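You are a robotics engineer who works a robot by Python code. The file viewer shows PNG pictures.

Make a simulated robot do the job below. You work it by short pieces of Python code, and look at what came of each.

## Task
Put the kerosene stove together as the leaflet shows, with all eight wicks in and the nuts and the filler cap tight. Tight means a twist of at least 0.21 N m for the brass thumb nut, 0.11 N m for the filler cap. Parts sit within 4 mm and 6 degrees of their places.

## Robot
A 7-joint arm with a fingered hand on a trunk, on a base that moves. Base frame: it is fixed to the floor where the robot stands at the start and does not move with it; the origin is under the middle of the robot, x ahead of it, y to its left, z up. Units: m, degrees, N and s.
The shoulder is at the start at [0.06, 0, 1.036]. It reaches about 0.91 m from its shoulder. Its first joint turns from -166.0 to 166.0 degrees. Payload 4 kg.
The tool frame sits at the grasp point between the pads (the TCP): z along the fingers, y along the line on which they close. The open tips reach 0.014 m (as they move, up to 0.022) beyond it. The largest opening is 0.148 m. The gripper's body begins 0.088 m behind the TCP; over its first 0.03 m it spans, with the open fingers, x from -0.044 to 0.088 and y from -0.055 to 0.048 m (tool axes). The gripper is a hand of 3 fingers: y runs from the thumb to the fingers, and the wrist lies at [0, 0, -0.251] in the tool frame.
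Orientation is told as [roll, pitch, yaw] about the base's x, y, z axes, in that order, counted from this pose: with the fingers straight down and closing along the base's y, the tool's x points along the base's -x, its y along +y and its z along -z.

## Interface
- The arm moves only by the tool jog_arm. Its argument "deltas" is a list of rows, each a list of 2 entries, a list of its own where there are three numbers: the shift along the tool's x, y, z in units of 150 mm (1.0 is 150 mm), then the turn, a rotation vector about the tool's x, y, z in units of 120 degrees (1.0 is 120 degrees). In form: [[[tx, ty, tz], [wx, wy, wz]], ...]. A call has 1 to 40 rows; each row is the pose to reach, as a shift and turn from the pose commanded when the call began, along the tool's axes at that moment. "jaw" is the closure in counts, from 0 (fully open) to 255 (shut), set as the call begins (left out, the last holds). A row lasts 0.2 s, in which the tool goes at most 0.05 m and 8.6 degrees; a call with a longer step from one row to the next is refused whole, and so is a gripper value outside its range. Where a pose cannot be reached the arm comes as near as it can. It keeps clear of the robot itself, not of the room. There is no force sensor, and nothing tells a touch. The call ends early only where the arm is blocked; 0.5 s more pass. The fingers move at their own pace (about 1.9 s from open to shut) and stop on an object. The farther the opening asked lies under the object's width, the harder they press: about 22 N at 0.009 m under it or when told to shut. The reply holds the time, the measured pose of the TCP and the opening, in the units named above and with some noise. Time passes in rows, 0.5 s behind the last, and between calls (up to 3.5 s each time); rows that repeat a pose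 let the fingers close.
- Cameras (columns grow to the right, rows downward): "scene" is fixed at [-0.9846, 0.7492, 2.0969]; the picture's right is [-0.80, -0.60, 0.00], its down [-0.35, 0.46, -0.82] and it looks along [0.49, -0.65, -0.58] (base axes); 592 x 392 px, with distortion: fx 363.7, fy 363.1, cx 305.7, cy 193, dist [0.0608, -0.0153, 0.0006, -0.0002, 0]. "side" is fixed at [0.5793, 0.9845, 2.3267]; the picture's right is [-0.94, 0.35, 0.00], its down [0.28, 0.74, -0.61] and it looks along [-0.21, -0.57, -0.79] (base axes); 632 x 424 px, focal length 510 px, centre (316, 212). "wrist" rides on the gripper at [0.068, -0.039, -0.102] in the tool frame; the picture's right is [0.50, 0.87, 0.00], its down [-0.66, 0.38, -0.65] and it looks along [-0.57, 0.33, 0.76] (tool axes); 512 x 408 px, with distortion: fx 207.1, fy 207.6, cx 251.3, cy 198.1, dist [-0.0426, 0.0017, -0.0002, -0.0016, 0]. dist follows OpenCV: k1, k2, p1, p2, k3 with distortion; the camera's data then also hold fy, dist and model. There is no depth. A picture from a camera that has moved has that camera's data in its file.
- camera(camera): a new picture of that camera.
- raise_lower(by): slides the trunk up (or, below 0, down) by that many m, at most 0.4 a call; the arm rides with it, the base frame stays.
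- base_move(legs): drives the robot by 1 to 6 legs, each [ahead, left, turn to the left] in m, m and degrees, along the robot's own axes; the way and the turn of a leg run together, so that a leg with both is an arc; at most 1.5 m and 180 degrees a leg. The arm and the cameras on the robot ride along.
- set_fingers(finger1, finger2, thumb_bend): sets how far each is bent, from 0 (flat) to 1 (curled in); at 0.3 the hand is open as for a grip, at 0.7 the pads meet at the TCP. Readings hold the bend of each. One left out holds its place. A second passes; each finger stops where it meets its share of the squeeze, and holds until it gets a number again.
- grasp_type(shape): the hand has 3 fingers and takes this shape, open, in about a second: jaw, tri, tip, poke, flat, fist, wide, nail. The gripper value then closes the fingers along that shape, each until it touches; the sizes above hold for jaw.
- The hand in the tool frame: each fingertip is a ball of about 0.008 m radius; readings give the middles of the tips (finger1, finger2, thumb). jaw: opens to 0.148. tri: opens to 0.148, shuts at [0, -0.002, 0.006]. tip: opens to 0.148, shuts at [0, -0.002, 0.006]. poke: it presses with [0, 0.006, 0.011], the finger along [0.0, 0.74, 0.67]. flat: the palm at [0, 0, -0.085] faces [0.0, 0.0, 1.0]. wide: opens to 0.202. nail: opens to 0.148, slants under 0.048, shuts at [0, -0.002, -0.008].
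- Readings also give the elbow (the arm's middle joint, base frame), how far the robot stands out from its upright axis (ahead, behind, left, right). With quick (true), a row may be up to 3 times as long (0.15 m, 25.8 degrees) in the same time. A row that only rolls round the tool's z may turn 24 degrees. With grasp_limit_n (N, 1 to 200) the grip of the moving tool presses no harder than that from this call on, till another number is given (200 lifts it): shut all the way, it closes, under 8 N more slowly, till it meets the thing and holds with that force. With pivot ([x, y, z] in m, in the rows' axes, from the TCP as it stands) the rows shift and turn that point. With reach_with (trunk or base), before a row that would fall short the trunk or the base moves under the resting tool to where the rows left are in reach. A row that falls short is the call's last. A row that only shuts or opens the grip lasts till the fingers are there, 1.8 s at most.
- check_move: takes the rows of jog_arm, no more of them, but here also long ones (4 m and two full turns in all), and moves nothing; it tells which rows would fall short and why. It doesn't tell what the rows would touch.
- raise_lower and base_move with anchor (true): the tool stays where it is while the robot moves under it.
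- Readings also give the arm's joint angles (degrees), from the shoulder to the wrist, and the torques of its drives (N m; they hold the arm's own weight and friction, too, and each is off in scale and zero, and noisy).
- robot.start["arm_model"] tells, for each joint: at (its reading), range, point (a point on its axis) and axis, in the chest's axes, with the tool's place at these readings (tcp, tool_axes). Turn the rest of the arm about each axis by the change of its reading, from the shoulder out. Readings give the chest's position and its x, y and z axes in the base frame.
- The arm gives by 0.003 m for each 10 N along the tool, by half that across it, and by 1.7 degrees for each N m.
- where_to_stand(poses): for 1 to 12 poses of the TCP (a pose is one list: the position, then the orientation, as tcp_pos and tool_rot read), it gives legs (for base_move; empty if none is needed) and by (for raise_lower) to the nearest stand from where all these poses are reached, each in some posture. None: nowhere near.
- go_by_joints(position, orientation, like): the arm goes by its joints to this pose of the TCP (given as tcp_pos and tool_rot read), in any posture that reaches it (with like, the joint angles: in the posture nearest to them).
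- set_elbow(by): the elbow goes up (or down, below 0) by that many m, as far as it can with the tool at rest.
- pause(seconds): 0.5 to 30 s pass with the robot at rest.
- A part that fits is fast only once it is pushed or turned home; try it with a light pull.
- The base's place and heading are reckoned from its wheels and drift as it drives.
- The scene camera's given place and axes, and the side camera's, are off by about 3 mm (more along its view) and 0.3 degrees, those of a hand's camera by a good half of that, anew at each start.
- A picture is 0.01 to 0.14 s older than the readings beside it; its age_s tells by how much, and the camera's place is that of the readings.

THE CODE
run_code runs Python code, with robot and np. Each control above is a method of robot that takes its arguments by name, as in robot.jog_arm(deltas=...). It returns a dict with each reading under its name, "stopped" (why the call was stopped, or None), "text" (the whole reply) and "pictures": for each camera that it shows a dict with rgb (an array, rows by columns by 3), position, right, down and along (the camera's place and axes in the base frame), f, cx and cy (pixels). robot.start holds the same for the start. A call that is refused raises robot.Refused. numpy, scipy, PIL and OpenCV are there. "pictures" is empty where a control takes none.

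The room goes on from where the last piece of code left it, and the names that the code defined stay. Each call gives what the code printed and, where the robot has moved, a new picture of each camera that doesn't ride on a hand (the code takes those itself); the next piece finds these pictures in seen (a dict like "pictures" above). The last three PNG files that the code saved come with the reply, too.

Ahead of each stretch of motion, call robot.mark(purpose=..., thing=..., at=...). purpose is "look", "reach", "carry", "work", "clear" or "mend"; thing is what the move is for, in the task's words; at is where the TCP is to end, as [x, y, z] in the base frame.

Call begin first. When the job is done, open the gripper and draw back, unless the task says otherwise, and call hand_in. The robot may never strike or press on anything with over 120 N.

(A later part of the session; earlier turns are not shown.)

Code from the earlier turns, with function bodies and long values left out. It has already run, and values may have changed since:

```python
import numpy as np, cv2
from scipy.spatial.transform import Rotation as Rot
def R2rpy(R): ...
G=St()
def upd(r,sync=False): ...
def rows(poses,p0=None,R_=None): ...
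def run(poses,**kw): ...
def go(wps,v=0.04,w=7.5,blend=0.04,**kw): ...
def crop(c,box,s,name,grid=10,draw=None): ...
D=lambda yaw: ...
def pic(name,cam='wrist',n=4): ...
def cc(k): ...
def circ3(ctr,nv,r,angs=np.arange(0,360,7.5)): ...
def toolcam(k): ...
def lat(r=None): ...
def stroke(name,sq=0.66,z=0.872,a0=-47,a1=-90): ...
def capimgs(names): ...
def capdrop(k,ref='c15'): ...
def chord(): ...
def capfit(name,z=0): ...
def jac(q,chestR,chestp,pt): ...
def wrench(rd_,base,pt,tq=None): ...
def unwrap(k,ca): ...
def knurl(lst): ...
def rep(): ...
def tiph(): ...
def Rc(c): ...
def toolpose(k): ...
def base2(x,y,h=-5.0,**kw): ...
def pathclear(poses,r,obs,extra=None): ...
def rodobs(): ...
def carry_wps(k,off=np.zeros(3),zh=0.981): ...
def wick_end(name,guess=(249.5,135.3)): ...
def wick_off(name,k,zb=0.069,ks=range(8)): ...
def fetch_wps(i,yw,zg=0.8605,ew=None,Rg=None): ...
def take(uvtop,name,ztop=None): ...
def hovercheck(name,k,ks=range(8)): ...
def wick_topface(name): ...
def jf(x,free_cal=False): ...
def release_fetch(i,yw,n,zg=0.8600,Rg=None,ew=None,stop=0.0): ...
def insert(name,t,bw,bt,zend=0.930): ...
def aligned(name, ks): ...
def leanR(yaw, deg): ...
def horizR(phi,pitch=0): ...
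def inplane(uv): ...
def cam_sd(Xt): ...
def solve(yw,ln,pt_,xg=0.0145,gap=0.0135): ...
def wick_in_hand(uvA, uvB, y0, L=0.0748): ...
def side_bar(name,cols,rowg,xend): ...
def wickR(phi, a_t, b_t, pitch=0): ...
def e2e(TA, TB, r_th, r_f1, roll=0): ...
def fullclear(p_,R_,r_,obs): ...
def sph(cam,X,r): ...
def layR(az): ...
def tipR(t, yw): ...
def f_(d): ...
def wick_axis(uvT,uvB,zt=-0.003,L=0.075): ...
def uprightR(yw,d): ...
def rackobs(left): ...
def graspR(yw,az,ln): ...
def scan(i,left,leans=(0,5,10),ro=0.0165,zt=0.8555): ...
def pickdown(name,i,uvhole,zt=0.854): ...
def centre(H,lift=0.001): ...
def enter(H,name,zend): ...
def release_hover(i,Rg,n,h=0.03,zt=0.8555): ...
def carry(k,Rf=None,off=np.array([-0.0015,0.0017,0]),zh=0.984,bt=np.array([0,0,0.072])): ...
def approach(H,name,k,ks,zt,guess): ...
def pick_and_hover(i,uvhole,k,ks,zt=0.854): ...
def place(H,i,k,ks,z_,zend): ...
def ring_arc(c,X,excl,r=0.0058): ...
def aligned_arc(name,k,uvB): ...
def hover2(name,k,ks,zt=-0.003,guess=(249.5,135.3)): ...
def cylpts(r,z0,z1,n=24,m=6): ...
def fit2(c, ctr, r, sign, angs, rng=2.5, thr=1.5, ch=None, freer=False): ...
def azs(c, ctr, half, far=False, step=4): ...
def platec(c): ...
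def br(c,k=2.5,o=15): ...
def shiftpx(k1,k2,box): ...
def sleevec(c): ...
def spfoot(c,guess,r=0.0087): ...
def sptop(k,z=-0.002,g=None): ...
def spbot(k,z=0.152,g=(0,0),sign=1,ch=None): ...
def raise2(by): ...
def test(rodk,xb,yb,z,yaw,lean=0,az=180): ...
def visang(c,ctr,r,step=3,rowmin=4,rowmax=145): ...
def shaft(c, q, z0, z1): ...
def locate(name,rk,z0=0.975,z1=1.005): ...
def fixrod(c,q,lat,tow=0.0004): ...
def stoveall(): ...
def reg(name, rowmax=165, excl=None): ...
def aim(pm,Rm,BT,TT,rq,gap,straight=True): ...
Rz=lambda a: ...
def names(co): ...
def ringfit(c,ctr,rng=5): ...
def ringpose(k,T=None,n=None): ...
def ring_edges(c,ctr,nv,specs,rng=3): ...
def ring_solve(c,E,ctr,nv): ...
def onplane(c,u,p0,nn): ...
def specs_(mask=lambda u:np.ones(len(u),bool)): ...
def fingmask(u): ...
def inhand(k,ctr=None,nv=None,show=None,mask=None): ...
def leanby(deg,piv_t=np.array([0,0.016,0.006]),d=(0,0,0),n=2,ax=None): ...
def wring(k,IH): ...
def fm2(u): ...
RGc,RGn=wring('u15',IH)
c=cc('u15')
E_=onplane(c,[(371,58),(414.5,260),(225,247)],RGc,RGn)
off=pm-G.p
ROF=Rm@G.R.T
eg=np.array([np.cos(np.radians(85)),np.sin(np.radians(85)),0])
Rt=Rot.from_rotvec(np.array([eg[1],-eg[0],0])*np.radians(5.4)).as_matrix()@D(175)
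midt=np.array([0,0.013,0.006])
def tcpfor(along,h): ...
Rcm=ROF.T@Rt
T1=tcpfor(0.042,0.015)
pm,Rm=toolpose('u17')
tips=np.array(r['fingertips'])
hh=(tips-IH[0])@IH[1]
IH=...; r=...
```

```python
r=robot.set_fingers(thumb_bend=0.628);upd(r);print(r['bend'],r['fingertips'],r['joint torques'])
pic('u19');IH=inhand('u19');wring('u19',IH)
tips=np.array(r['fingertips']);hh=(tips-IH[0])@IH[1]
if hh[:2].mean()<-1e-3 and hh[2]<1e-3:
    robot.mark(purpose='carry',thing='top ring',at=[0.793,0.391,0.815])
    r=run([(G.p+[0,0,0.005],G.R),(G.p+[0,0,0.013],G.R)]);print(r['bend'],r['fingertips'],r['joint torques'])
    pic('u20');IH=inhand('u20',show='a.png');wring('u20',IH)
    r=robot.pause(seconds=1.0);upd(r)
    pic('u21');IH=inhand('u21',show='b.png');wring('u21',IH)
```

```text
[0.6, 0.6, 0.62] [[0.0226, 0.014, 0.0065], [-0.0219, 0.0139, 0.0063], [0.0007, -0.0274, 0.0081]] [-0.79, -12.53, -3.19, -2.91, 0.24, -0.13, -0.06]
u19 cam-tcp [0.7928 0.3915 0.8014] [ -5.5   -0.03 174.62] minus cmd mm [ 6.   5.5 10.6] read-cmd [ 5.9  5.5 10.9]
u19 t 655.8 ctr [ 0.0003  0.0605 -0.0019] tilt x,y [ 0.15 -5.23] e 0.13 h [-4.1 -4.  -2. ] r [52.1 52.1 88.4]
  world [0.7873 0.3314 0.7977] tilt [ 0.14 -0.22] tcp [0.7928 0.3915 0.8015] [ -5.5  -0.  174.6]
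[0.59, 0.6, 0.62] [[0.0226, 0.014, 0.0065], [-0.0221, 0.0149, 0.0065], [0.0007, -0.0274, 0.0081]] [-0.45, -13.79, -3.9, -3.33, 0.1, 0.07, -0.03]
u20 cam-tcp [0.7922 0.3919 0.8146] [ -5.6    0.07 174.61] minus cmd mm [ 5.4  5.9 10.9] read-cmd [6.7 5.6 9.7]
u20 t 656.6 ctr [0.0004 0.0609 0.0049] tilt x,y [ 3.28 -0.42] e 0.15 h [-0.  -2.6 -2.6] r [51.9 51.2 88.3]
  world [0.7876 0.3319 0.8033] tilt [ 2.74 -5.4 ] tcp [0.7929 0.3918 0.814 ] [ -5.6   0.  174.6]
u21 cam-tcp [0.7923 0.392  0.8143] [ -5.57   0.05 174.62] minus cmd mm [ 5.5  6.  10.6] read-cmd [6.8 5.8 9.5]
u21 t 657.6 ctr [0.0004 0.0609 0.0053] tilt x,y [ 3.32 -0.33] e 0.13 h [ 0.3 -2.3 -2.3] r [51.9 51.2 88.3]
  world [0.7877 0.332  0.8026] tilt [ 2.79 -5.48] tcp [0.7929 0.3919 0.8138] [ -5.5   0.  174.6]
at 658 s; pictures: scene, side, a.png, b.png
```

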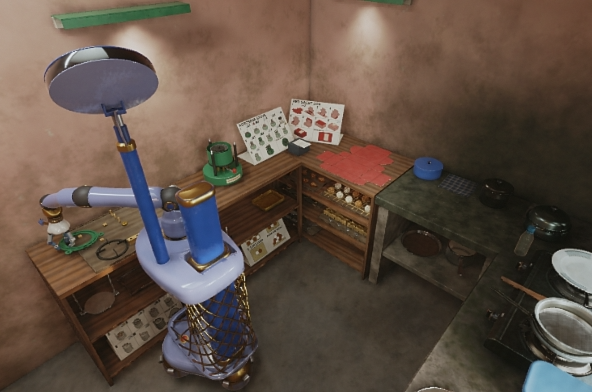

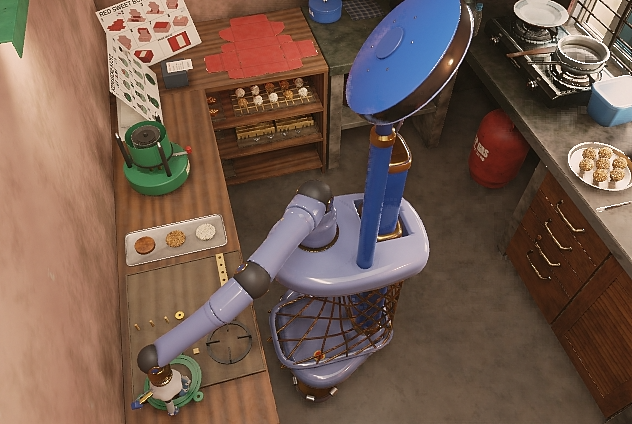

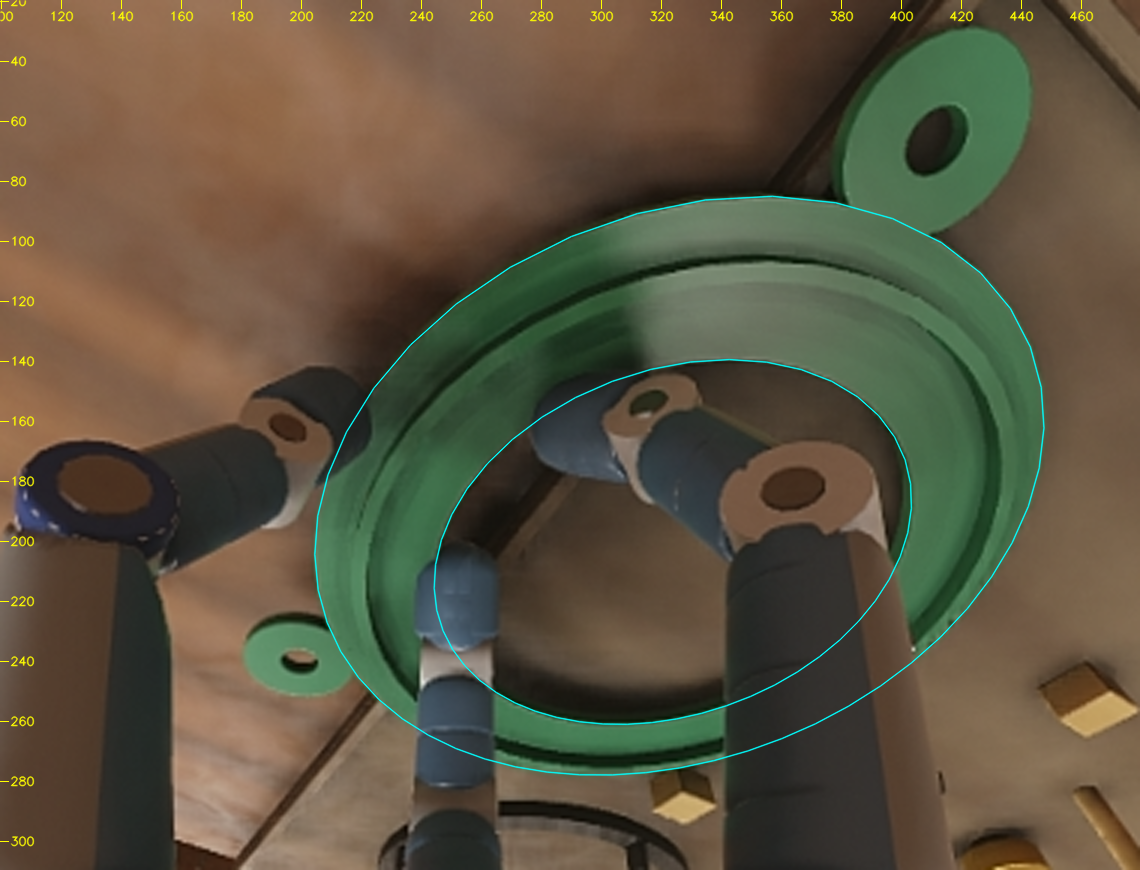

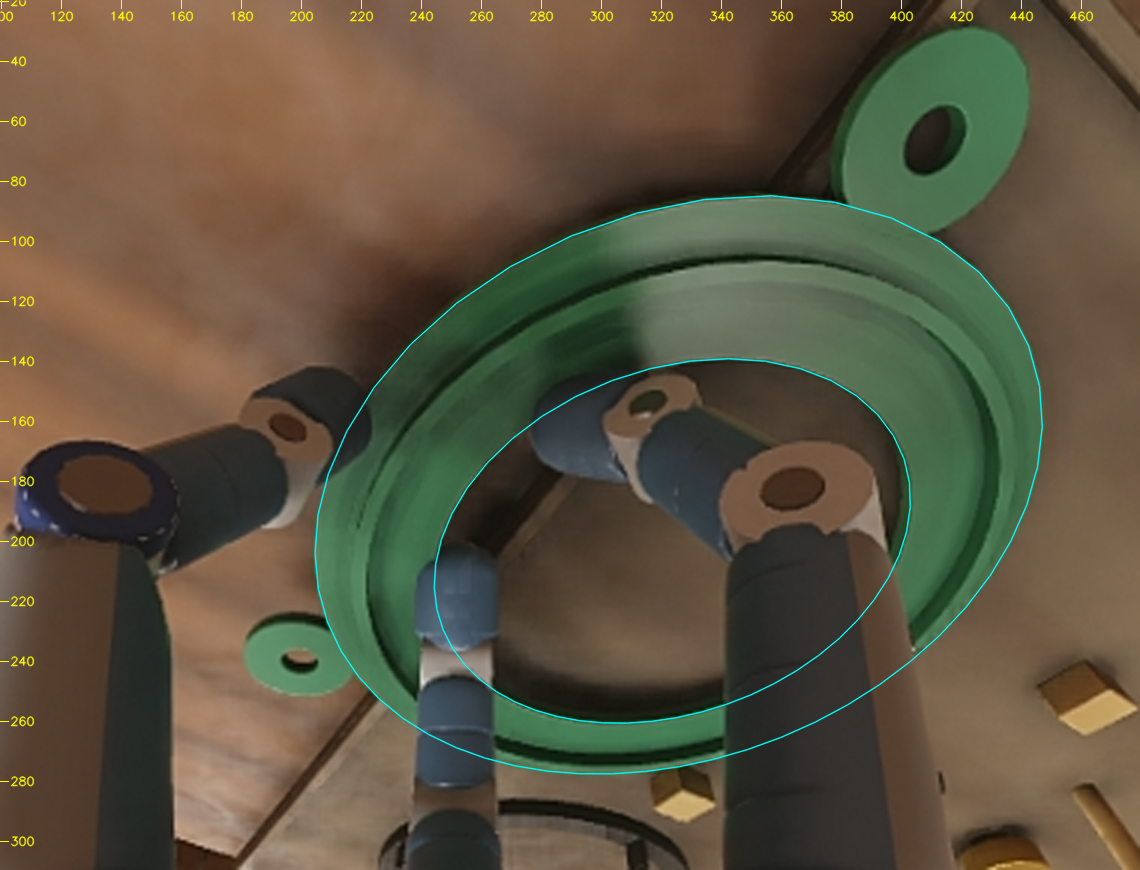

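```python
robot.mark(purpose='mend',thing='top ring',at=[0.793,0.391,0.800])
r=run([(G.p+[0,0,-0.007],G.R),(G.p+[0,0,-0.0145],G.R)]);print(r['bend'],r['fingertips'],r['joint torques'])
pic('u22');IH=inhand('u22',np.array([0.0003,0.0605,-0.002]),np.array([0.002,-0.06,-0.998]),show='a.png');wring('u22',IH)
```

```text
[0.6, 0.6, 0.62] [[0.0212, 0.0125, 0.0059], [-0.0222, 0.0137, 0.006], [-0.0006, -0.0282, 0.0081]] [0.84, -12.02, -3.26, -2.22, -0.07, -0.29, -0.08]
u22 cam-tcp [0.7912 0.3933 0.8005] [ -5.51   0.14 174.54] minus cmd mm [ 4.4  7.3 11.2] read-cmd [ 5.3  6.5 11.3]
u22 t 658.3 ctr [-0.0001  0.0598 -0.0026] tilt x,y [ 0.08 -5.72] e 0.14 h [-3.7 -4.  -1.9] r [52.5 51.8 88.7]
  world [0.7859 0.3334 0.7974] tilt [0.04 0.27] tcp [0.7917 0.3929 0.8005] [ -5.5   0.1 174.5]
at 658 s; pictures: scene, side, a.png
```

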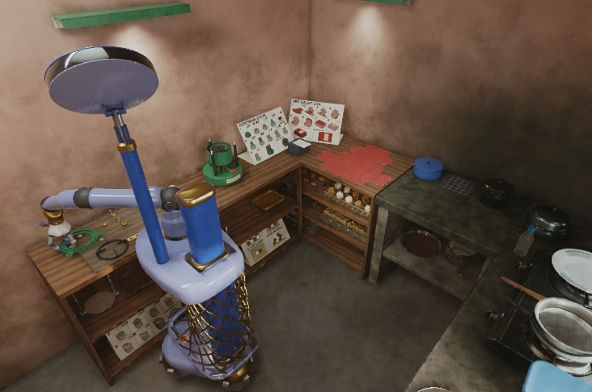

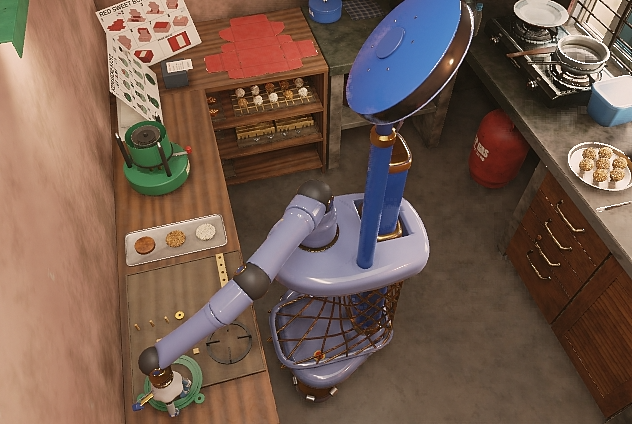

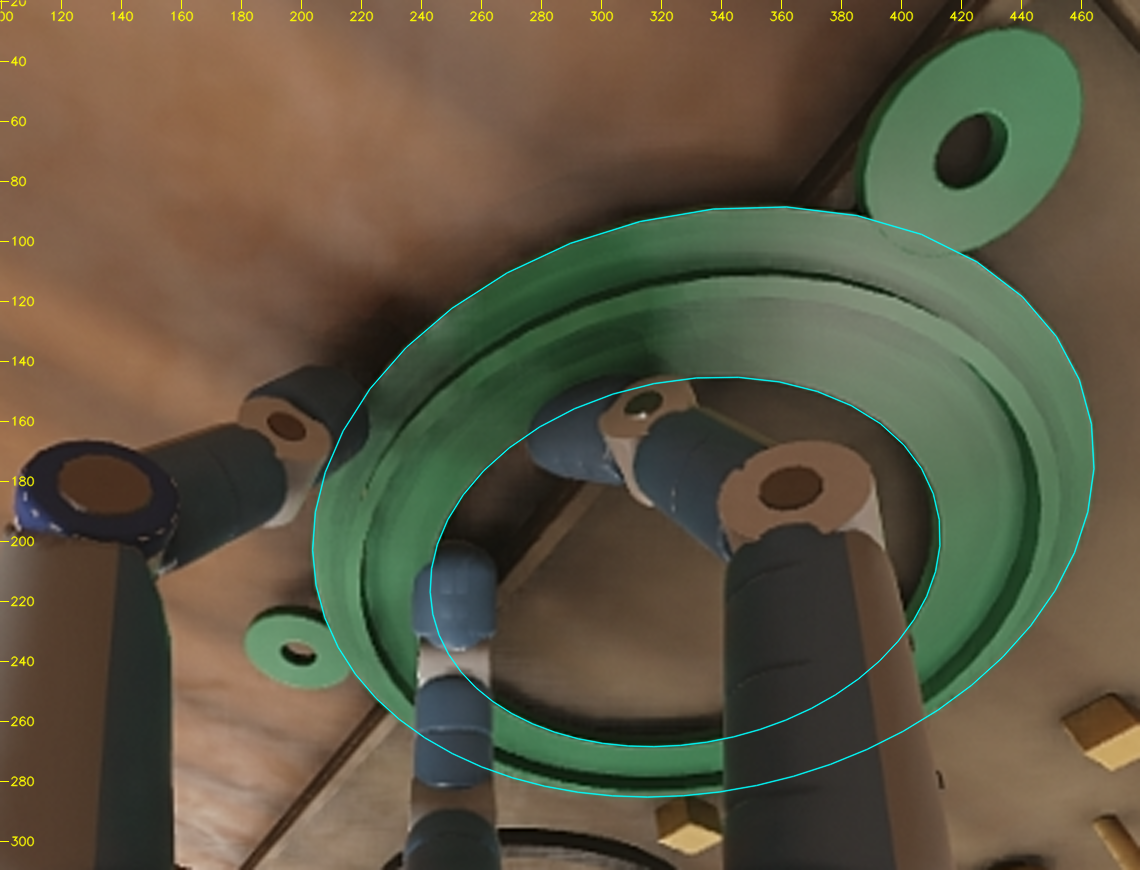

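```python
r=robot.set_fingers(thumb_bend=0.7);upd(r);print(r['bend'],r['fingertips'],r['joint torques'])
pic('u23');IH=inhand('u23',show='a.png');wring('u23',IH)
crop(br(toolcam('u23'),2.2,10),(160,120,340,250),7,'b.png',grid=10,draw=[(t,(255,255,0)) for t in np.array(r['fingertips'])]);
```

```text
[0.6, 0.6, 0.66] [[0.0231, 0.0141, 0.0051], [-0.0227, 0.0133, 0.0058], [-0.0002, -0.0269, 0.0113]] [-0.52, -13.13, -3.25, -2.56, 0.1, 0.08, -0.12]
u23 cam-tcp [0.7924 0.3922 0.7996] [ -5.49   0.07 174.53] minus cmd mm [ 5.6  6.2 10.4] read-cmd [ 6.6  5.6 10.8]
u23 t 659.3 ctr [-0.0008  0.0597 -0.0067] tilt x,y [  0.8 -11.5] e 0.21 h [-2.  -3.2 -0.2] r [52.8 52.7 88.5]
  world [0.7863 0.3322 0.8007] tilt [1.35 5.97] tcp [0.7929 0.3919 0.7998] [ -5.5   0.  174.5]
at 659 s; pictures: scene, side, a.png, b.png
```

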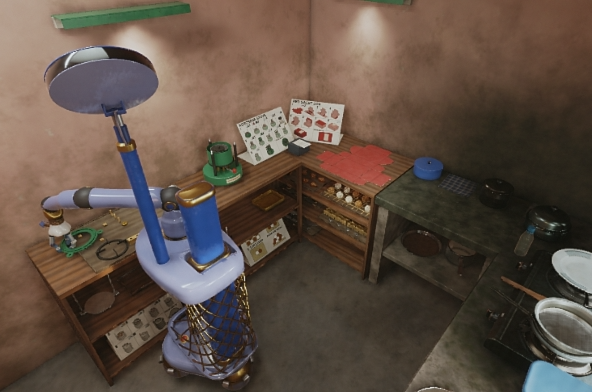

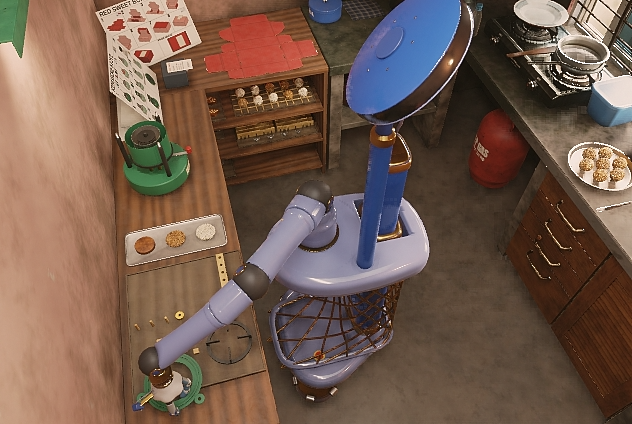

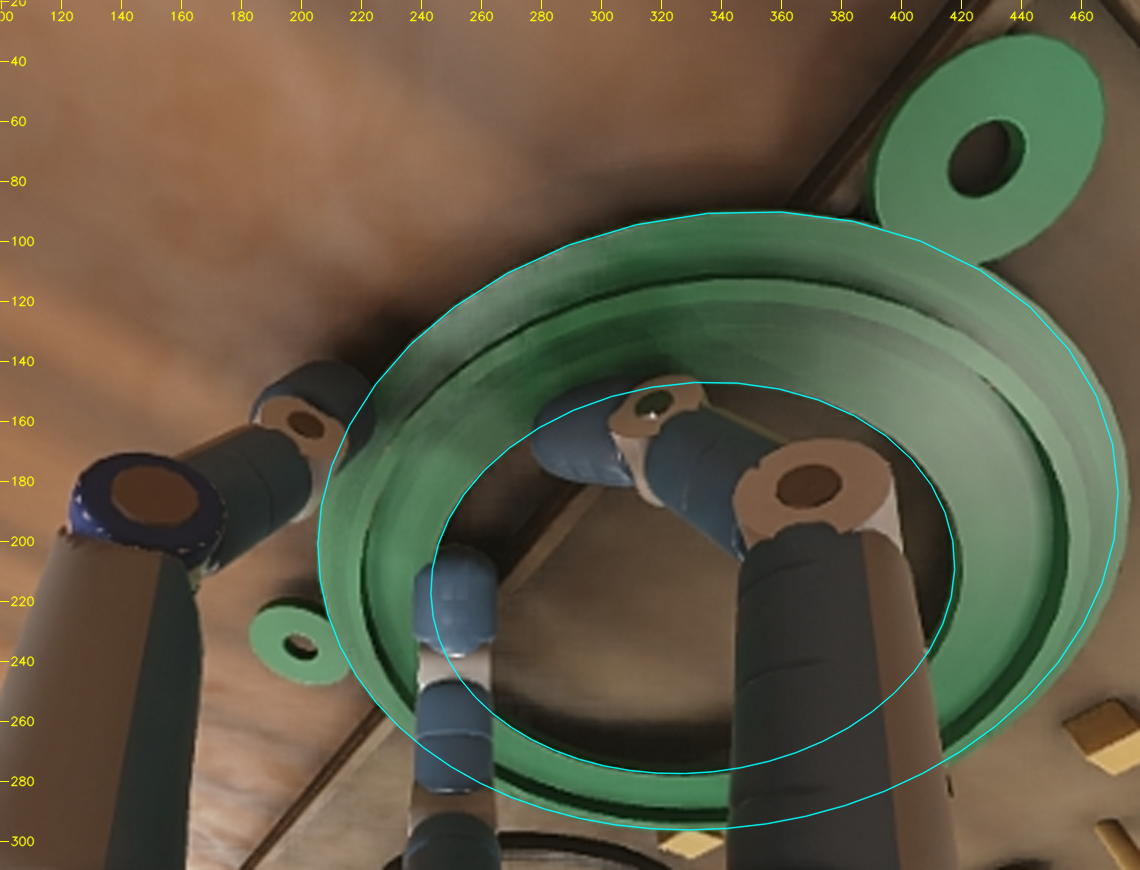

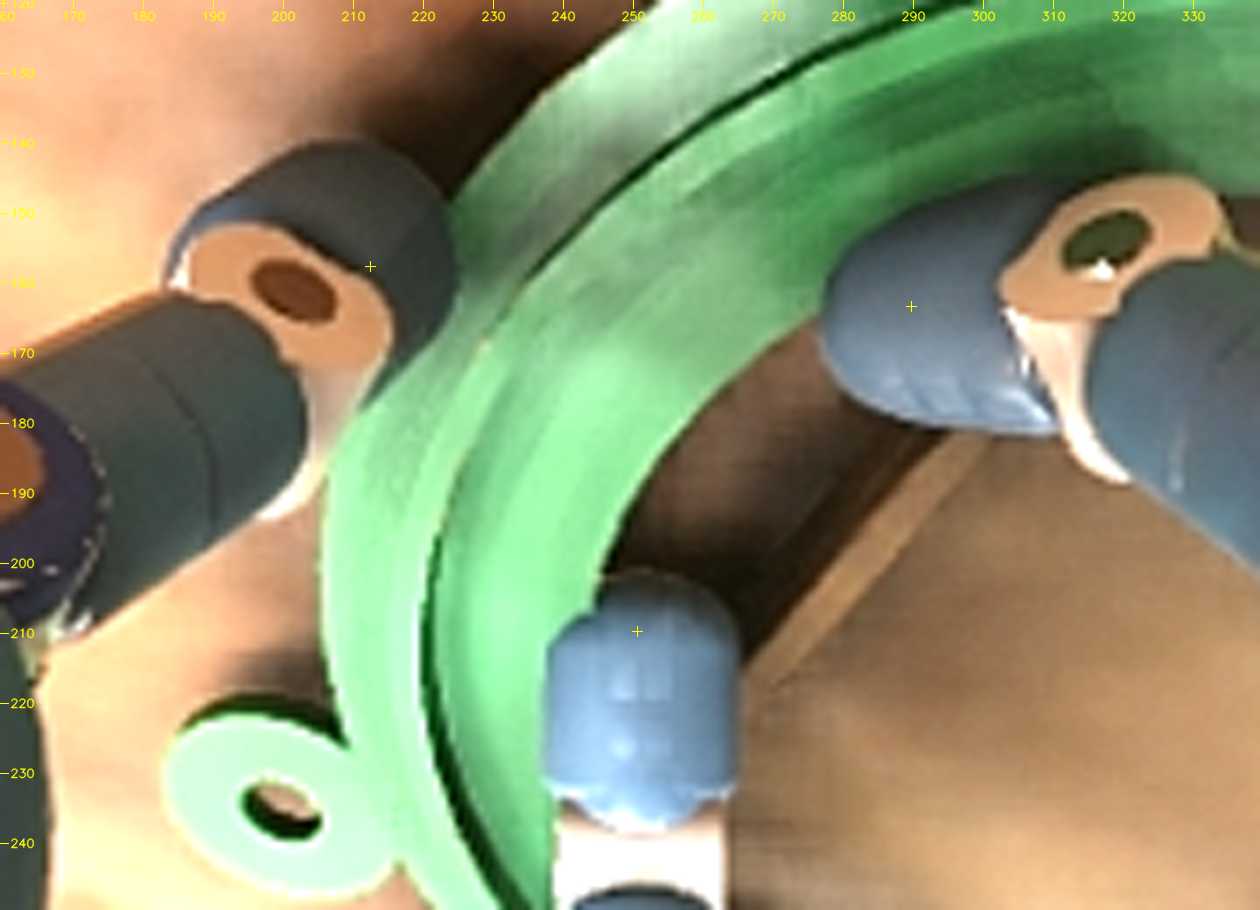

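```python
def inhand(k,ctr=None,nv=None,show=None,mask=None):
    c=toolcam(k)
    if ctr is None: ctr,nv=IH
    ctr=ctr.copy();nv=nv.copy()
    for rg in [8,6,5,3,2]:
        E=ring_edges(c,ctr,nv,specs_(mask or fingmask),rng=rg);ctr,nv,e=ring_solve(c,E,ctr,nv)
    tips=np.array(G.pics[k]['read']['fingertips']);h=(tips-ctr)@nv
    print(k,'t',G.pics[k]['read']['clock'],'ctr',ctr,'tilt x,y',np.degrees(nv[:2]).round(2),'e',e,'h',(h*1e3).round(1),'r',(np.linalg.norm(tips-ctr-h[:,None]*nv,axis=1)*1e3).round(1))
    if show: crop(c,(100,0,512,330),2.7,show,grid=20,draw=[(circ3(ctr,nv,0.0574),),(circ3(ctr,nv,0.0855),)])
    return ctr,nv
pic('u24');IH=inhand('u24',show='a.png');wring('u24',IH)
```

```text
u24 cam-tcp [0.7924 0.3922 0.7996] [ -5.49   0.07 174.53] minus cmd mm [ 5.6  6.2 10.4] read-cmd [ 6.6  5.6 10.8]
u24 t 659.3 ctr [-0.0004  0.0593 -0.008 ] tilt x,y [ -0.04 -11.73] e 0.13 h [-3.5 -4.  -1.2] r [52.5 52.8 88.4]
  world [0.7867 0.3324 0.8021] tilt [0.53 6.28] tcp [0.7929 0.3919 0.7998] [ -5.5   0.  174.5]
at 659 s; pictures: a.png
```

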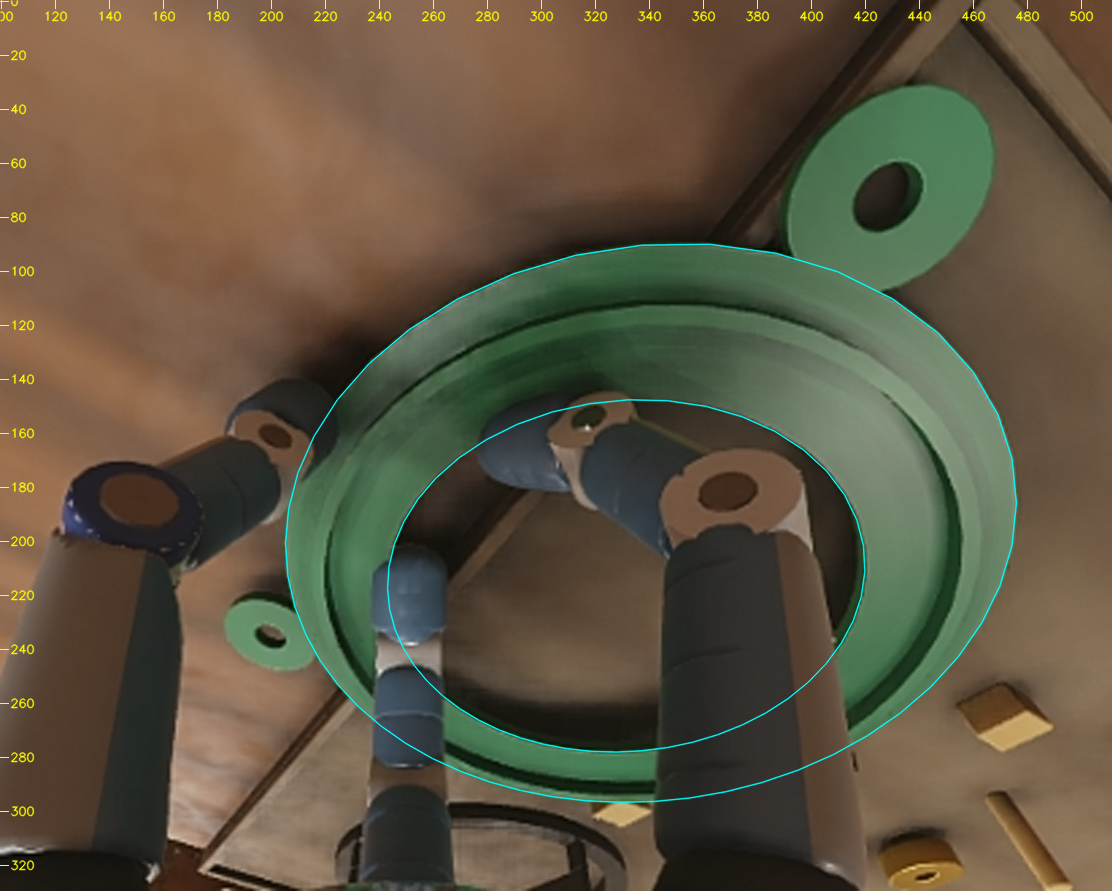

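```python
robot.mark(purpose='carry',thing='top ring',at=[0.793,0.391,0.816])
r=run(leanby(3,piv_t=np.array([0,0.013,0.006]),d=(0,0,0.015),n=3));print(r['bend'],r['fingertips'],r['joint torques'])
pic('u25');IH=inhand('u25',show='a.png');wring('u25',IH)
r=robot.pause(seconds=1.0);upd(r)
pic('u26');IH=inhand('u26',show='b.png');wring('u26',IH)
```

```text
[0.6, 0.6, 0.66] [[0.0243, 0.0147, 0.0045], [-0.0221, 0.0136, 0.0048], [-0.0002, -0.0269, 0.0113]] [-0.17, -13.49, -3.39, -3.37, 0.31, 0.0, -0.05]
u25 cam-tcp [0.793  0.3917 0.815 ] [ -8.09  -0.3  175.11] minus cmd mm [ 6.2  6.  10.1] read-cmd [5.6 6.6 9.7]
u25 t 660.2 ctr [ 0.0005  0.0603 -0.0019] tilt x,y [ 7.31 -9.86] e 0.47 h [ 4.7 -1.4  2. ] r [51.7 52.3 88.2]
  world [0.788  0.3321 0.8081] tilt [7.69 1.22] tcp [0.7927 0.3919 0.8147] [ -8.1  -0.3 175.1]
u26 cam-tcp [0.793  0.3917 0.8149] [ -8.03  -0.34 175.09] minus cmd mm [ 6.3  6.  10. ] read-cmd [5.6 6.6 9.5]
u26 t 661.2 ctr [ 0.0003  0.0602 -0.0016] tilt x,y [  6.8  -10.25] e 0.44 h [ 5.1 -0.5  3. ] r [51.6 52.1 88. ]
  world [0.7878 0.3323 0.8077] tilt [7.25 1.73] tcp [0.7927 0.3919 0.8146] [ -8.   -0.3 175. ]
at 661 s; pictures: scene, side, a.png, b.png
```

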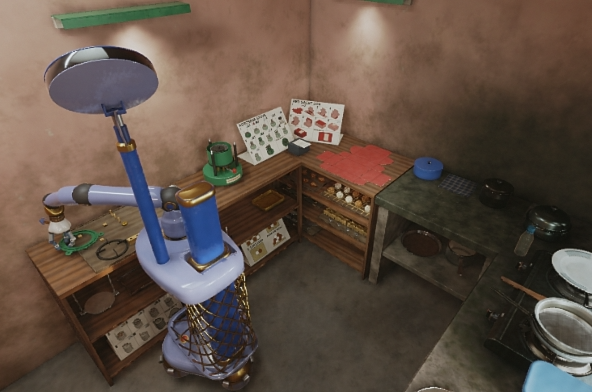

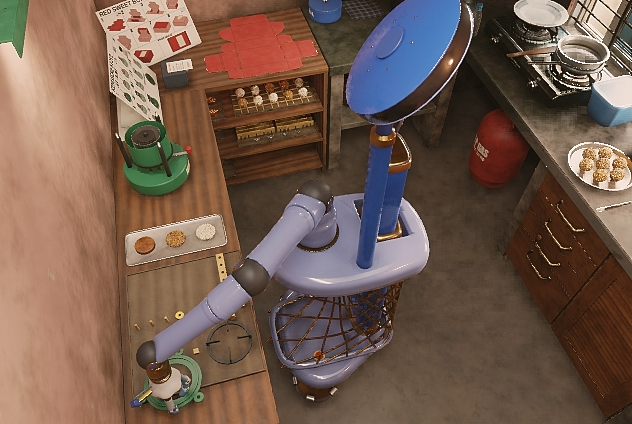

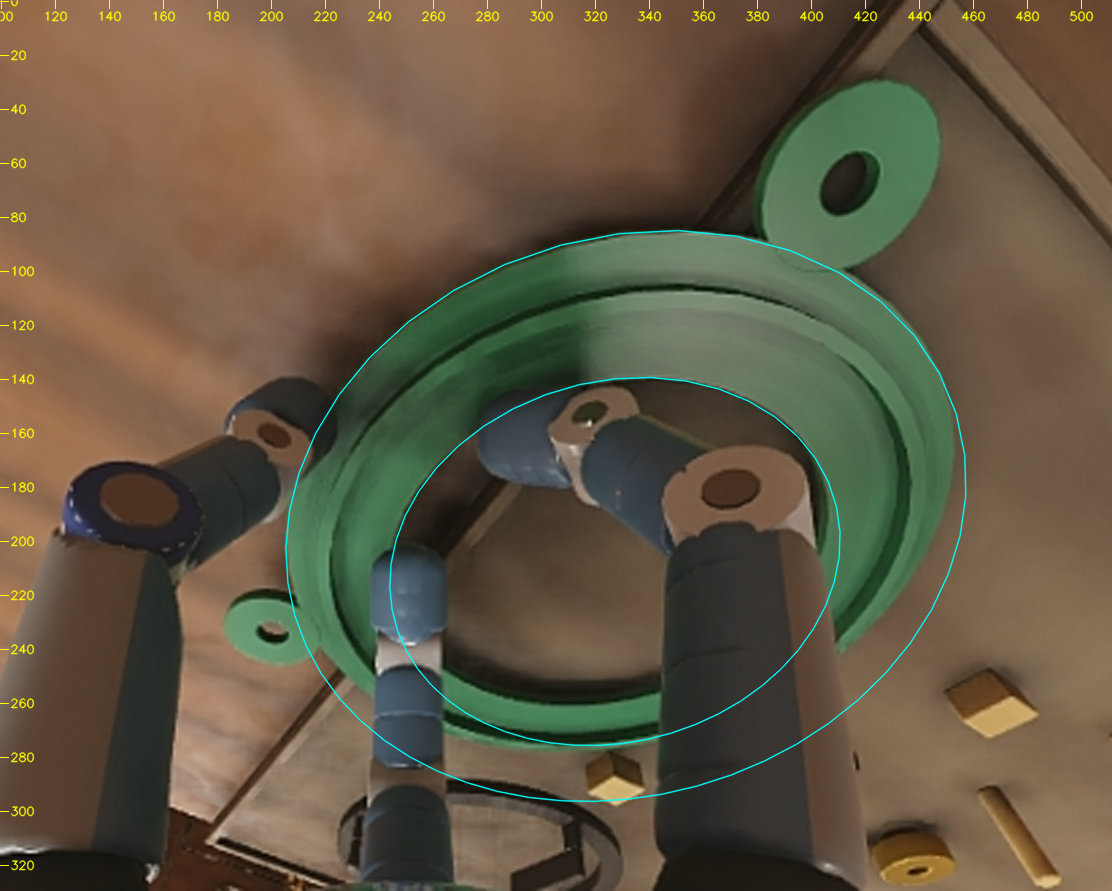

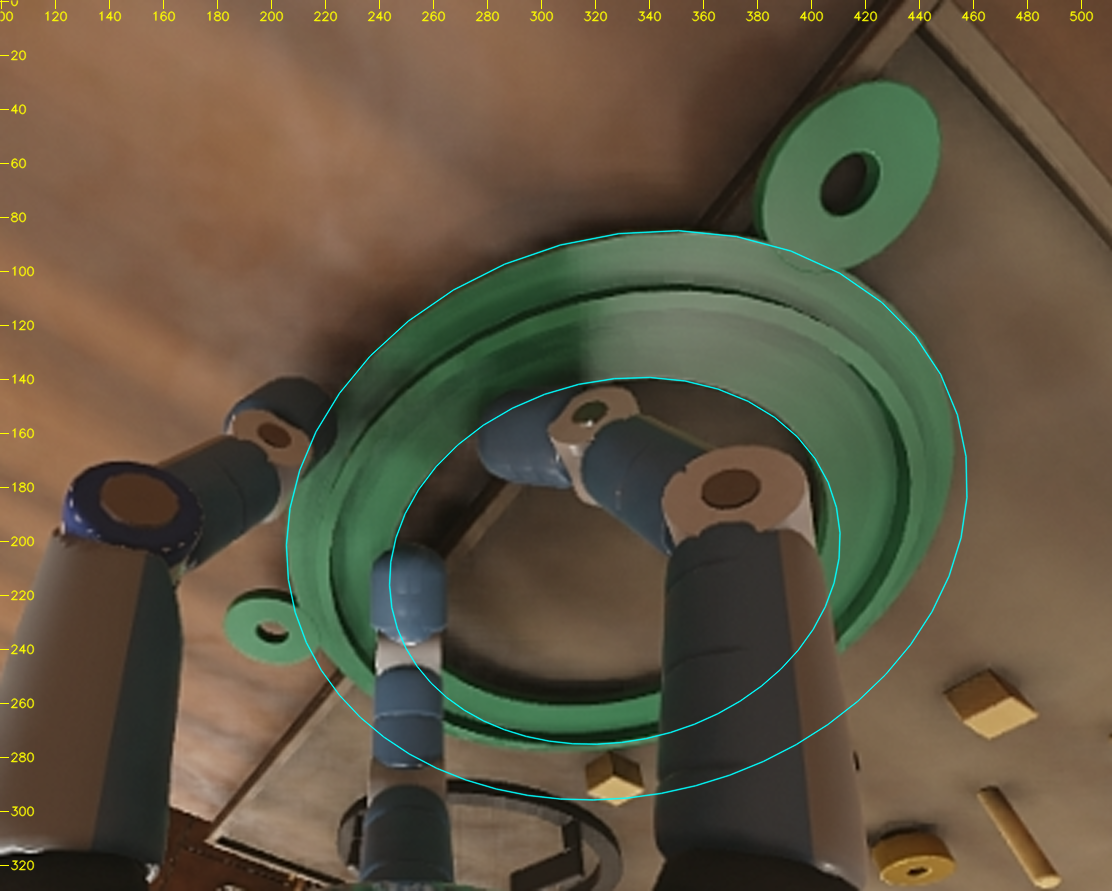

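```python
IH=inhand('u26',np.array([0.0004,0.0605,0.006]),np.array([0.06,-0.03,-0.997]),show='a.png');RGc,RGn=wring('u26',IH)
print(G.last['joint angles'],G.last['chest position'])
tt=np.array([0,-0.027,0.0113])
for deg in [20,28]:
    ps=leanby(deg,piv_t=tt,d=(0,0,0.010),n=5)
    print(robot.check_move(deltas=rows(ps))['text'])
```

```text
u26 t 661.2 ctr [0.0001 0.0607 0.0048] tilt x,y [ 1.3 -3.6] e 0.13 h [ 3.8  2.5 -1. ] r [51.8 52.1 87.9]
  world [0.7877 0.3327 0.8013] tilt [ 1.18 -4.52] tcp [0.7927 0.3919 0.8146] [ -8.   -0.3 175. ]
[-50.3, 78.8, -43.7, 55.3, 59.4, 60.9, 95.5] [0.1839, 0.0901, 1.1558]
every row is in reach
fingertips at the last pose, as now bent (base frame): [[0.816, 0.378, 0.804], [0.77, 0.382, 0.804], [0.795, 0.42, 0.817]]
every row is in reach
fingertips at the last pose, as now bent (base frame): [[0.816, 0.381, 0.799], [0.77, 0.385, 0.799], [0.795, 0.42, 0.817]]
at 661 s; pictures: scene, side, a.png
```

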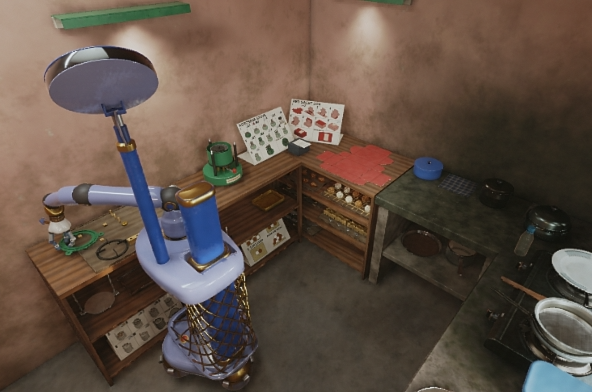

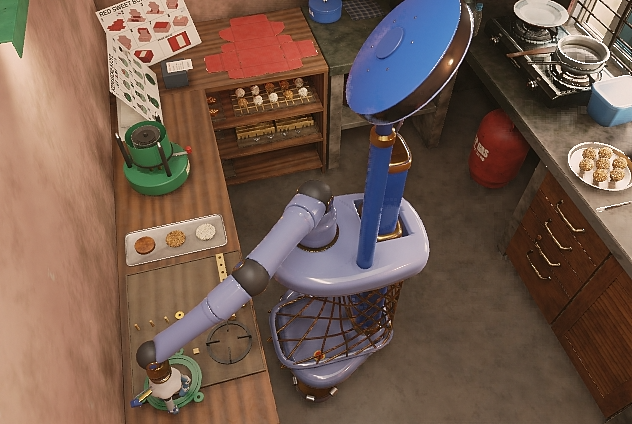

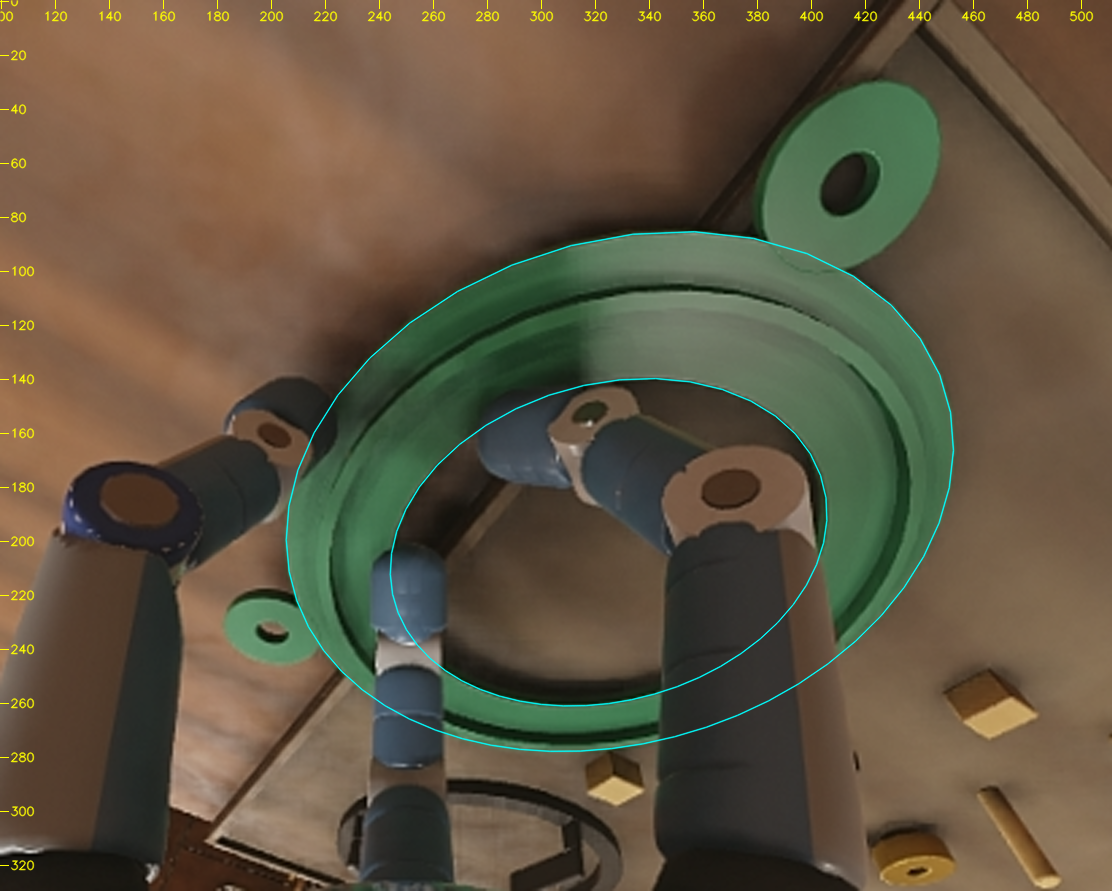

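```python
for k,c in G.pics.items():
    rd=c.get('read',{})
    if 'fingertips' in rd and c['f']<250:
        t=np.array(rd['fingertips'])
        print(k,rd['clock'],rd['shape'],'w',rd['width'],'b',rd['bend'],'r',(np.linalg.norm(t[:,:2],axis=1)*1e3).round(1),'z',(t[:,2]*1e3).round(1),'az',np.degrees(np.arctan2(t[:2,1],abs(t[:2,0]))).round(0),'tcp',np.round(rd['tcp_pos'],3))
```

```text
0.37, 0.37] r [71.  69.8 70.7] z [5.4 6.2 5.7] az [30. 31.] tcp [0.63  0.013 0.87 ]
z3 515.5 jaw w 0.1019 b [0.43, 0.43, 0.42] r [58.9 58.4 60.3] z [6.5 6.4 6.5] az [29. 30.] tcp [0.63  0.013 0.87 ]
z4 520.4 jaw w 0.1004 b [0.43, 0.43, 0.42] r [57.1 58.7 60.8] z [6.1 5.8 6.4] az [29. 29.] tcp [ 0.684 -0.539  1.017]
z5 522.0 jaw w 0.1004 b [0.43, 0.43, 0.42] r [57.1 58.7 60.8] z [6.1 5.8 6.4] az [29. 29.] tcp [ 0.684 -0.541  0.996]
z6 523.0 jaw w 0.1008 b [0.43, 0.43, 0.43] r [58.4 57.4 60.4] z [6.3 5.8 6.3] az [29. 29.] tcp [ 0.684 -0.54   0.987]
z7 526.0 jaw w 0.119 b [0.38, 0.38, 0.38] r [67.7 67.3 67.5] z [6.7 6.  6.2] az [30. 30.] tcp [ 0.683 -0.525  1.075]
d1w 530.6 wide w 0.174 b [0.19, 0.19, 0.11] r [94.7 95.6 96.5] z [-2.3 -1.5 -2.6] az [29. 30.] tcp [0.792 0.011 0.918]
d2w 532.1 wide w 0.174 b [0.19, 0.19, 0.11] r [94.7 95.6 96.5] z [-2.3 -1.5 -2.6] az [29. 30.] tcp [0.791 0.009 0.876]
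d3w 533.7 wide w 0.1445 b [0.3, 0.3, 0.31] r [82.3 83.5 83.6] z [4.6 4.  4.7] az [30. 30.] tcp [0.792 0.01  0.876]
d4w 535.0 wide w 0.1443 b [0.3, 0.3, 0.31] r [81.5 83.5 83.6] z [5.1 4.  4.7] az [30. 30.] tcp [0.792 0.009 0.907]
d5w 540.2 wide w 0.1454 b [0.31, 0.29, 0.31] r [81.9 83.6 83.6] z [6.3 4.8 4.7] az [30. 29.] tcp [ 0.682 -0.538  1.011]
d6w 541.7 wide w 0.1452 b [0.31, 0.29, 0.31] r [81.9 82.8 83.6] z [6.3 5.5 4.7] az [30. 30.] tcp [ 0.685 -0.538  0.996]
d7w 545.1 wide w 0.1751 b [0.19, 0.19, 0.14] r [94.4 94.4 96. ] z [-1.4 -2.3 -1.6] az [29. 30.] tcp [ 0.682 -0.525  1.08 ]
q1 551.1 jaw w 0.0264 b [0.63, 0.63, 0.63] r [22.4 20.7 21.6] z [6.3 6.  5.4] az [32. 30.] tcp [0.77  0.131 0.977]
q2 552.5 jaw w 0.0264 b [0.63, 0.63, 0.63] r [22.4 20.7 21.6] z [6.3 6.  5.4] az [32. 30.] tcp [0.768 0.129 0.94 ]
q3 553.6 jaw w 0.0141 b [0.67, 0.67, 0.66] r [15.3 13.  13.7] z [4.9 5.5 5.1] az [26. 27.] tcp [0.768 0.129 0.94 ]
q4 554.6 jaw w 0.0138 b [0.67, 0.68, 0.66] r [15.3 13.  13.7] z [4.9 5.2 5.1] az [26. 28.] tcp [0.769 0.129 0.964]
q5 560.6 jaw w 0.0135 b [0.67, 0.68, 0.66] r [16.1 12.5 13.2] z [5.2 6.9 5.3] az [32. 28.] tcp [ 0.623 -0.617  1.212]
q6 563.0 jaw w 0.0134 b [0.66, 0.67, 0.66] r [16.1 13.2 13.2] z [5.2 6.4 5.3] az [32. 32.] tcp [ 0.622 -0.62   1.184]
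q7 564.4 jaw w 0.0134 b [0.66, 0.67, 0.66] r [16.1 13.2 13.2] z [5.2 6.4 5.3] az [32. 32.] tcp [ 0.623 -0.62   1.171]
q8 566.8 jaw w 0.0136 b [0.66, 0.68, 0.67] r [16.8 13.2 11.7] z [4.9 6.4 5.1] az [37. 32.] tcp [ 0.623 -0.616  1.026]
q9 568.6 jaw w 0.0137 b [0.66, 0.67, 0.67] r [16.5 13.2 11.7] z [4.7 6.4 5.1] az [33. 32.] tcp [ 0.624 -0.618  1.005]
q10 569.7 jaw w 0.0242 b [0.64, 0.64, 0.64] r [19.8 18.5 17.2] z [4.9 5.7 4.5] az [34. 34.] tcp [ 0.627 -0.615  1.005]
r1 576.9 jaw w 0.0279 b [0.63, 0.63, 0.62] r [20.9 21.  20.6] z [5.5 6.1 6.4] az [33. 31.] tcp [0.816 0.123 0.974]
r2 578.1 jaw w 0.0279 b [0.63, 0.63, 0.62] r [20.9 21.  20.6] z [5.5 6.1 6.4] az [33. 31.] tcp [0.816 0.124 0.941]
r3 579.6 jaw w 0.015 b [0.67, 0.67, 0.66] r [13.4 14.1 13.9] z [4.7 5.2 5.7] az [28. 30.] tcp [0.816 0.124 0.941]
r4 586.1 jaw w 0.0151 b [0.67, 0.67, 0.66] r [13.4 14.1 12.9] z [4.7 5.2 5.5] az [28. 30.] tcp [ 0.763 -0.558  1.2  ]
r5 587.6 jaw w 0.0151 b [0.67, 0.67, 0.66] r [13.4 14.1 12.9] z [4.7 5.2 5.5] az [28. 30.] tcp [ 0.78  -0.547  1.186]
r6 589.0 jaw w 0.0151 b [0.67, 0.67, 0.66] r [13.4 14.1 12.9] z [4.7 5.2 5.5] az [28. 30.] tcp [ 0.781 -0.548  1.168]
r7 591.0 jaw w 0.016 b [0.67, 0.67, 0.66] r [13.4 14.1 14.5] z [4.7 5.2 4.7] az [28. 30.] tcp [ 0.782 -0.546  1.077]
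r8 593.1 jaw w 0.0159 b [0.67, 0.67, 0.66] r [13.4 14.1 14.5] z [4.7 5.2 4.7] az [28. 30.] tcp [ 0.78  -0.548  1.006]
r9 594.4 jaw w 0.0239 b [0.64, 0.64, 0.63] r [20.  19.9 19.9] z [6.  6.7 5.8] az [30. 30.] tcp [ 0.78  -0.547  1.006]
t1 602.5 jaw w 0.0284 b [0.63, 0.63, 0.62] r [21.2 22.4 21.8] z [5.8 5.9 4.8] az [31. 29.] tcp [0.856 0.115 0.976]
t2 604.7 jaw w 0.0284 b [0.63, 0.63, 0.62] r [21.2 22.4 21.8] z [5.8 5.9 4.8] az [31. 29.] tcp [0.864 0.122 0.941]
t3 606.0 jaw w 0.0143 b [0.68, 0.67, 0.66] r [12.8 15.1 14.6] z [4.3 4.4 5. ] az [28. 29.] tcp [0.864 0.121 0.939]
t4 611.3 jaw w 0.0133 b [0.68, 0.67, 0.66] r [12.8 15.1 14.6] z [4.3 4.4 5. ] az [28. 29.] tcp [ 0.633 -0.46   1.201]
t5 612.9 jaw w 0.0133 b [0.68, 0.67, 0.66] r [12.8 15.1 14.6] z [4.3 4.4 5. ] az [28. 29.] tcp [ 0.646 -0.452  1.185]
t6 614.3 jaw w 0.0134 b [0.68, 0.67, 0.66] r [12.8 15.1 14.6] z [4.3 4.4 5. ] az [28. 29.] tcp [ 0.647 -0.449  1.168]
t7 616.5 jaw w 0.015 b [0.68, 0.66, 0.66] r [12.8 14.6 14.6] z [5.3 5.1 5. ] az [35. 28.] tcp [ 0.647 -0.449  1.077]
t8 618.6 jaw w 0.0139 b [0.68, 0.66, 0.66] r [12.8 14.6 14.6] z [5.3 5.1 5. ] az [35. 28.] tcp [ 0.647 -0.45   1.041]
t9 620.7 jaw w 0.0134 b [0.68, 0.66, 0.66] r [12.8 14.6 12.9] z [5.3 5.1 5.1] az [35. 28.] tcp [ 0.647 -0.45   1.003]
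t10 622.0 jaw w 0.0233 b [0.64, 0.64, 0.64] r [17.9 19.5 19.9] z [6.5 4.8 5.6] az [33. 31.] tcp [ 0.645 -0.451  1.004]
u1 628.6 wide w 0.1885 b [0.12, 0.12, 0.07] r [102.1 101.7 101.7] z [-6.6 -6.4 -8.5] az [30. 30.] tcp [0.775 0.256 0.849]
u2 630.5 wide w 0.1885 b [0.12, 0.12, 0.07] r [102.1 101.7 101.7] z [-6.6 -6.4 -8.5] az [30. 30.] tcp [0.775 0.254 0.799]
u3 631.8 wide w 0.1696 b [0.22, 0.24, 0.15] r [91.8 89.8 93.9] z [-1.   1.2 -1.3] az [30. 30.] tcp [0.776 0.254 0.799]
u4 633.1 wide w 0.0823 b [0.53, 0.53, 0.35] r [37.7 36.3 57. ] z [ 9.5 10.3 10.3] az [30. 29.] tcp [0.775 0.254 0.821]
u5 633.1 wide w 0.0823 b [0.53, 0.53, 0.35] r [37.7 36.3 57. ] z [ 9.5 10.3 10.3] az [30. 29.] tcp [0.775 0.254 0.821]
u6 639.9 fingers w 0.0514 b [0.61, 0.61, 0.47] r [24.1 24.8 51.2] z [5.3 6.2 5.7] az [30. 32.] tcp [0.795 0.351 0.84 ]
u7 639.9 fingers w 0.0514 b [0.61, 0.61, 0.47] r [24.1 24.8 51.2] z [5.3 6.2 5.7] az [30. 32.] tcp [0.795 0.351 0.84 ]
u8 641.3 fingers w 0.0514 b [0.61, 0.61, 0.47] r [24.1 24.8 51.2] z [5.3 6.2 5.7] az [30. 32.] tcp [0.796 0.356 0.807]
u9 642.1 fingers w 0.0514 b [0.61, 0.61, 0.47] r [24.1 24.8 51.2] z [5.3 6.2 5.7] az [30. 32.] tcp [0.796 0.359 0.804]
u10 644.1 fingers w 0.0305 b [0.6, 0.61, 0.66] r [25.7 26.8 24. ] z [ 6.   5.  11.4] az [39. 36.] tcp [0.797 0.363 0.804]
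u11 645.2 fingers w 0.0271 b [0.61, 0.61, 0.66] r [23.4 23.5 24. ] z [ 8.   6.5 10.2] az [35. 36.] tcp [0.796 0.359 0.807]
u12 646.1 fingers w 0.0242 b [0.6, 0.6, 0.67] r [25.3 26.2 18.8] z [7.6 6.  8.8] az [30. 33.] tcp [0.796 0.359 0.814]
u13 647.1 fingers w 0.024 b [0.6, 0.6, 0.67] r [25.3 26.2 18.8] z [7.6 6.  8.8] az [30. 33.] tcp [0.795 0.359 0.814]
u14 648.8 fingers w 0.0117 b [0.61, 0.6, 0.71] r [25.9 27.4  3. ] z [6.6 6.2 2. ] az [31. 19.] tcp [0.807 0.4   0.815]
u15 648.8 fingers w 0.0117 b [0.61, 0.6, 0.71] r [25.9 27.4  3. ] z [6.6 6.2 2. ] az [31. 19.] tcp [0.807 0.4   0.815]
u16 652.5 fingers w 0.0458 b [0.6, 0.6, 0.51] r [26.4 26.9 42.4] z [5.8 5.2 5.7] az [29. 29.] tcp [0.791 0.389 0.809]
u17 653.1 fingers w 0.0459 b [0.6, 0.6, 0.51] r [26.4 26.9 42.4] z [5.8 5.2 5.7] az [29. 29.] tcp [0.793 0.392 0.802]
u18 654.4 fingers w 0.0329 b [0.6, 0.6, 0.59] r [26.8 27.3 28.3] z [5.4 6.3 5.8] az [30. 31.] tcp [0.793 0.391 0.802]
u19 655.8 fingers w 0.0327 b [0.6, 0.6, 0.62] r [26.6 25.9 27.4] z [6.5 6.3 8.1] az [32. 32.] tcp [0.793 0.392 0.802]
u20 656.6 fingers w 0.0327 b [0.59, 0.6, 0.62] r [26.6 26.7 27.4] z [6.5 6.5 8.1] az [32. 34.] tcp [0.794 0.392 0.813]
u21 657.6 fingers w 0.0327 b [0.59, 0.6, 0.62] r [26.6 26.7 27.4] z [6.5 6.5 8.1] az [32. 34.] tcp [0.794 0.392 0.813]
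u22 658.3 fingers w 0.0315 b [0.6, 0.6, 0.62] r [24.6 26.1 28.2] z [5.9 6.  8.1] az [31. 32.] tcp [0.792 0.392 0.8  ]
u23 659.3 fingers w 0.0325 b [0.6, 0.6, 0.66] r [27.1 26.3 26.9] z [ 5.1  5.8 11.3] az [31. 30.] tcp [0.793 0.392 0.8  ]
u24 659.3 fingers w 0.0325 b [0.6, 0.6, 0.66] r [27.1 26.3 26.9] z [ 5.1  5.8 11.3] az [31. 30.] tcp [0.793 0.392 0.8  ]
u25 660.2 fingers w 0.0327 b [0.6, 0.6, 0.66] r [28.4 25.9 26.9] z [ 4.5  4.8 11.3] az [31. 32.] tcp [0.792 0.392 0.814]
u26 661.2 fingers w 0.0327 b [0.6, 0.6, 0.66] r [28.4 25.9 26.9] z [ 4.5  4.8 11.3] az [31. 32.] tcp [0.792 0.392 0.814]
at 661 s; pictures: none, as the robot has not moved
```

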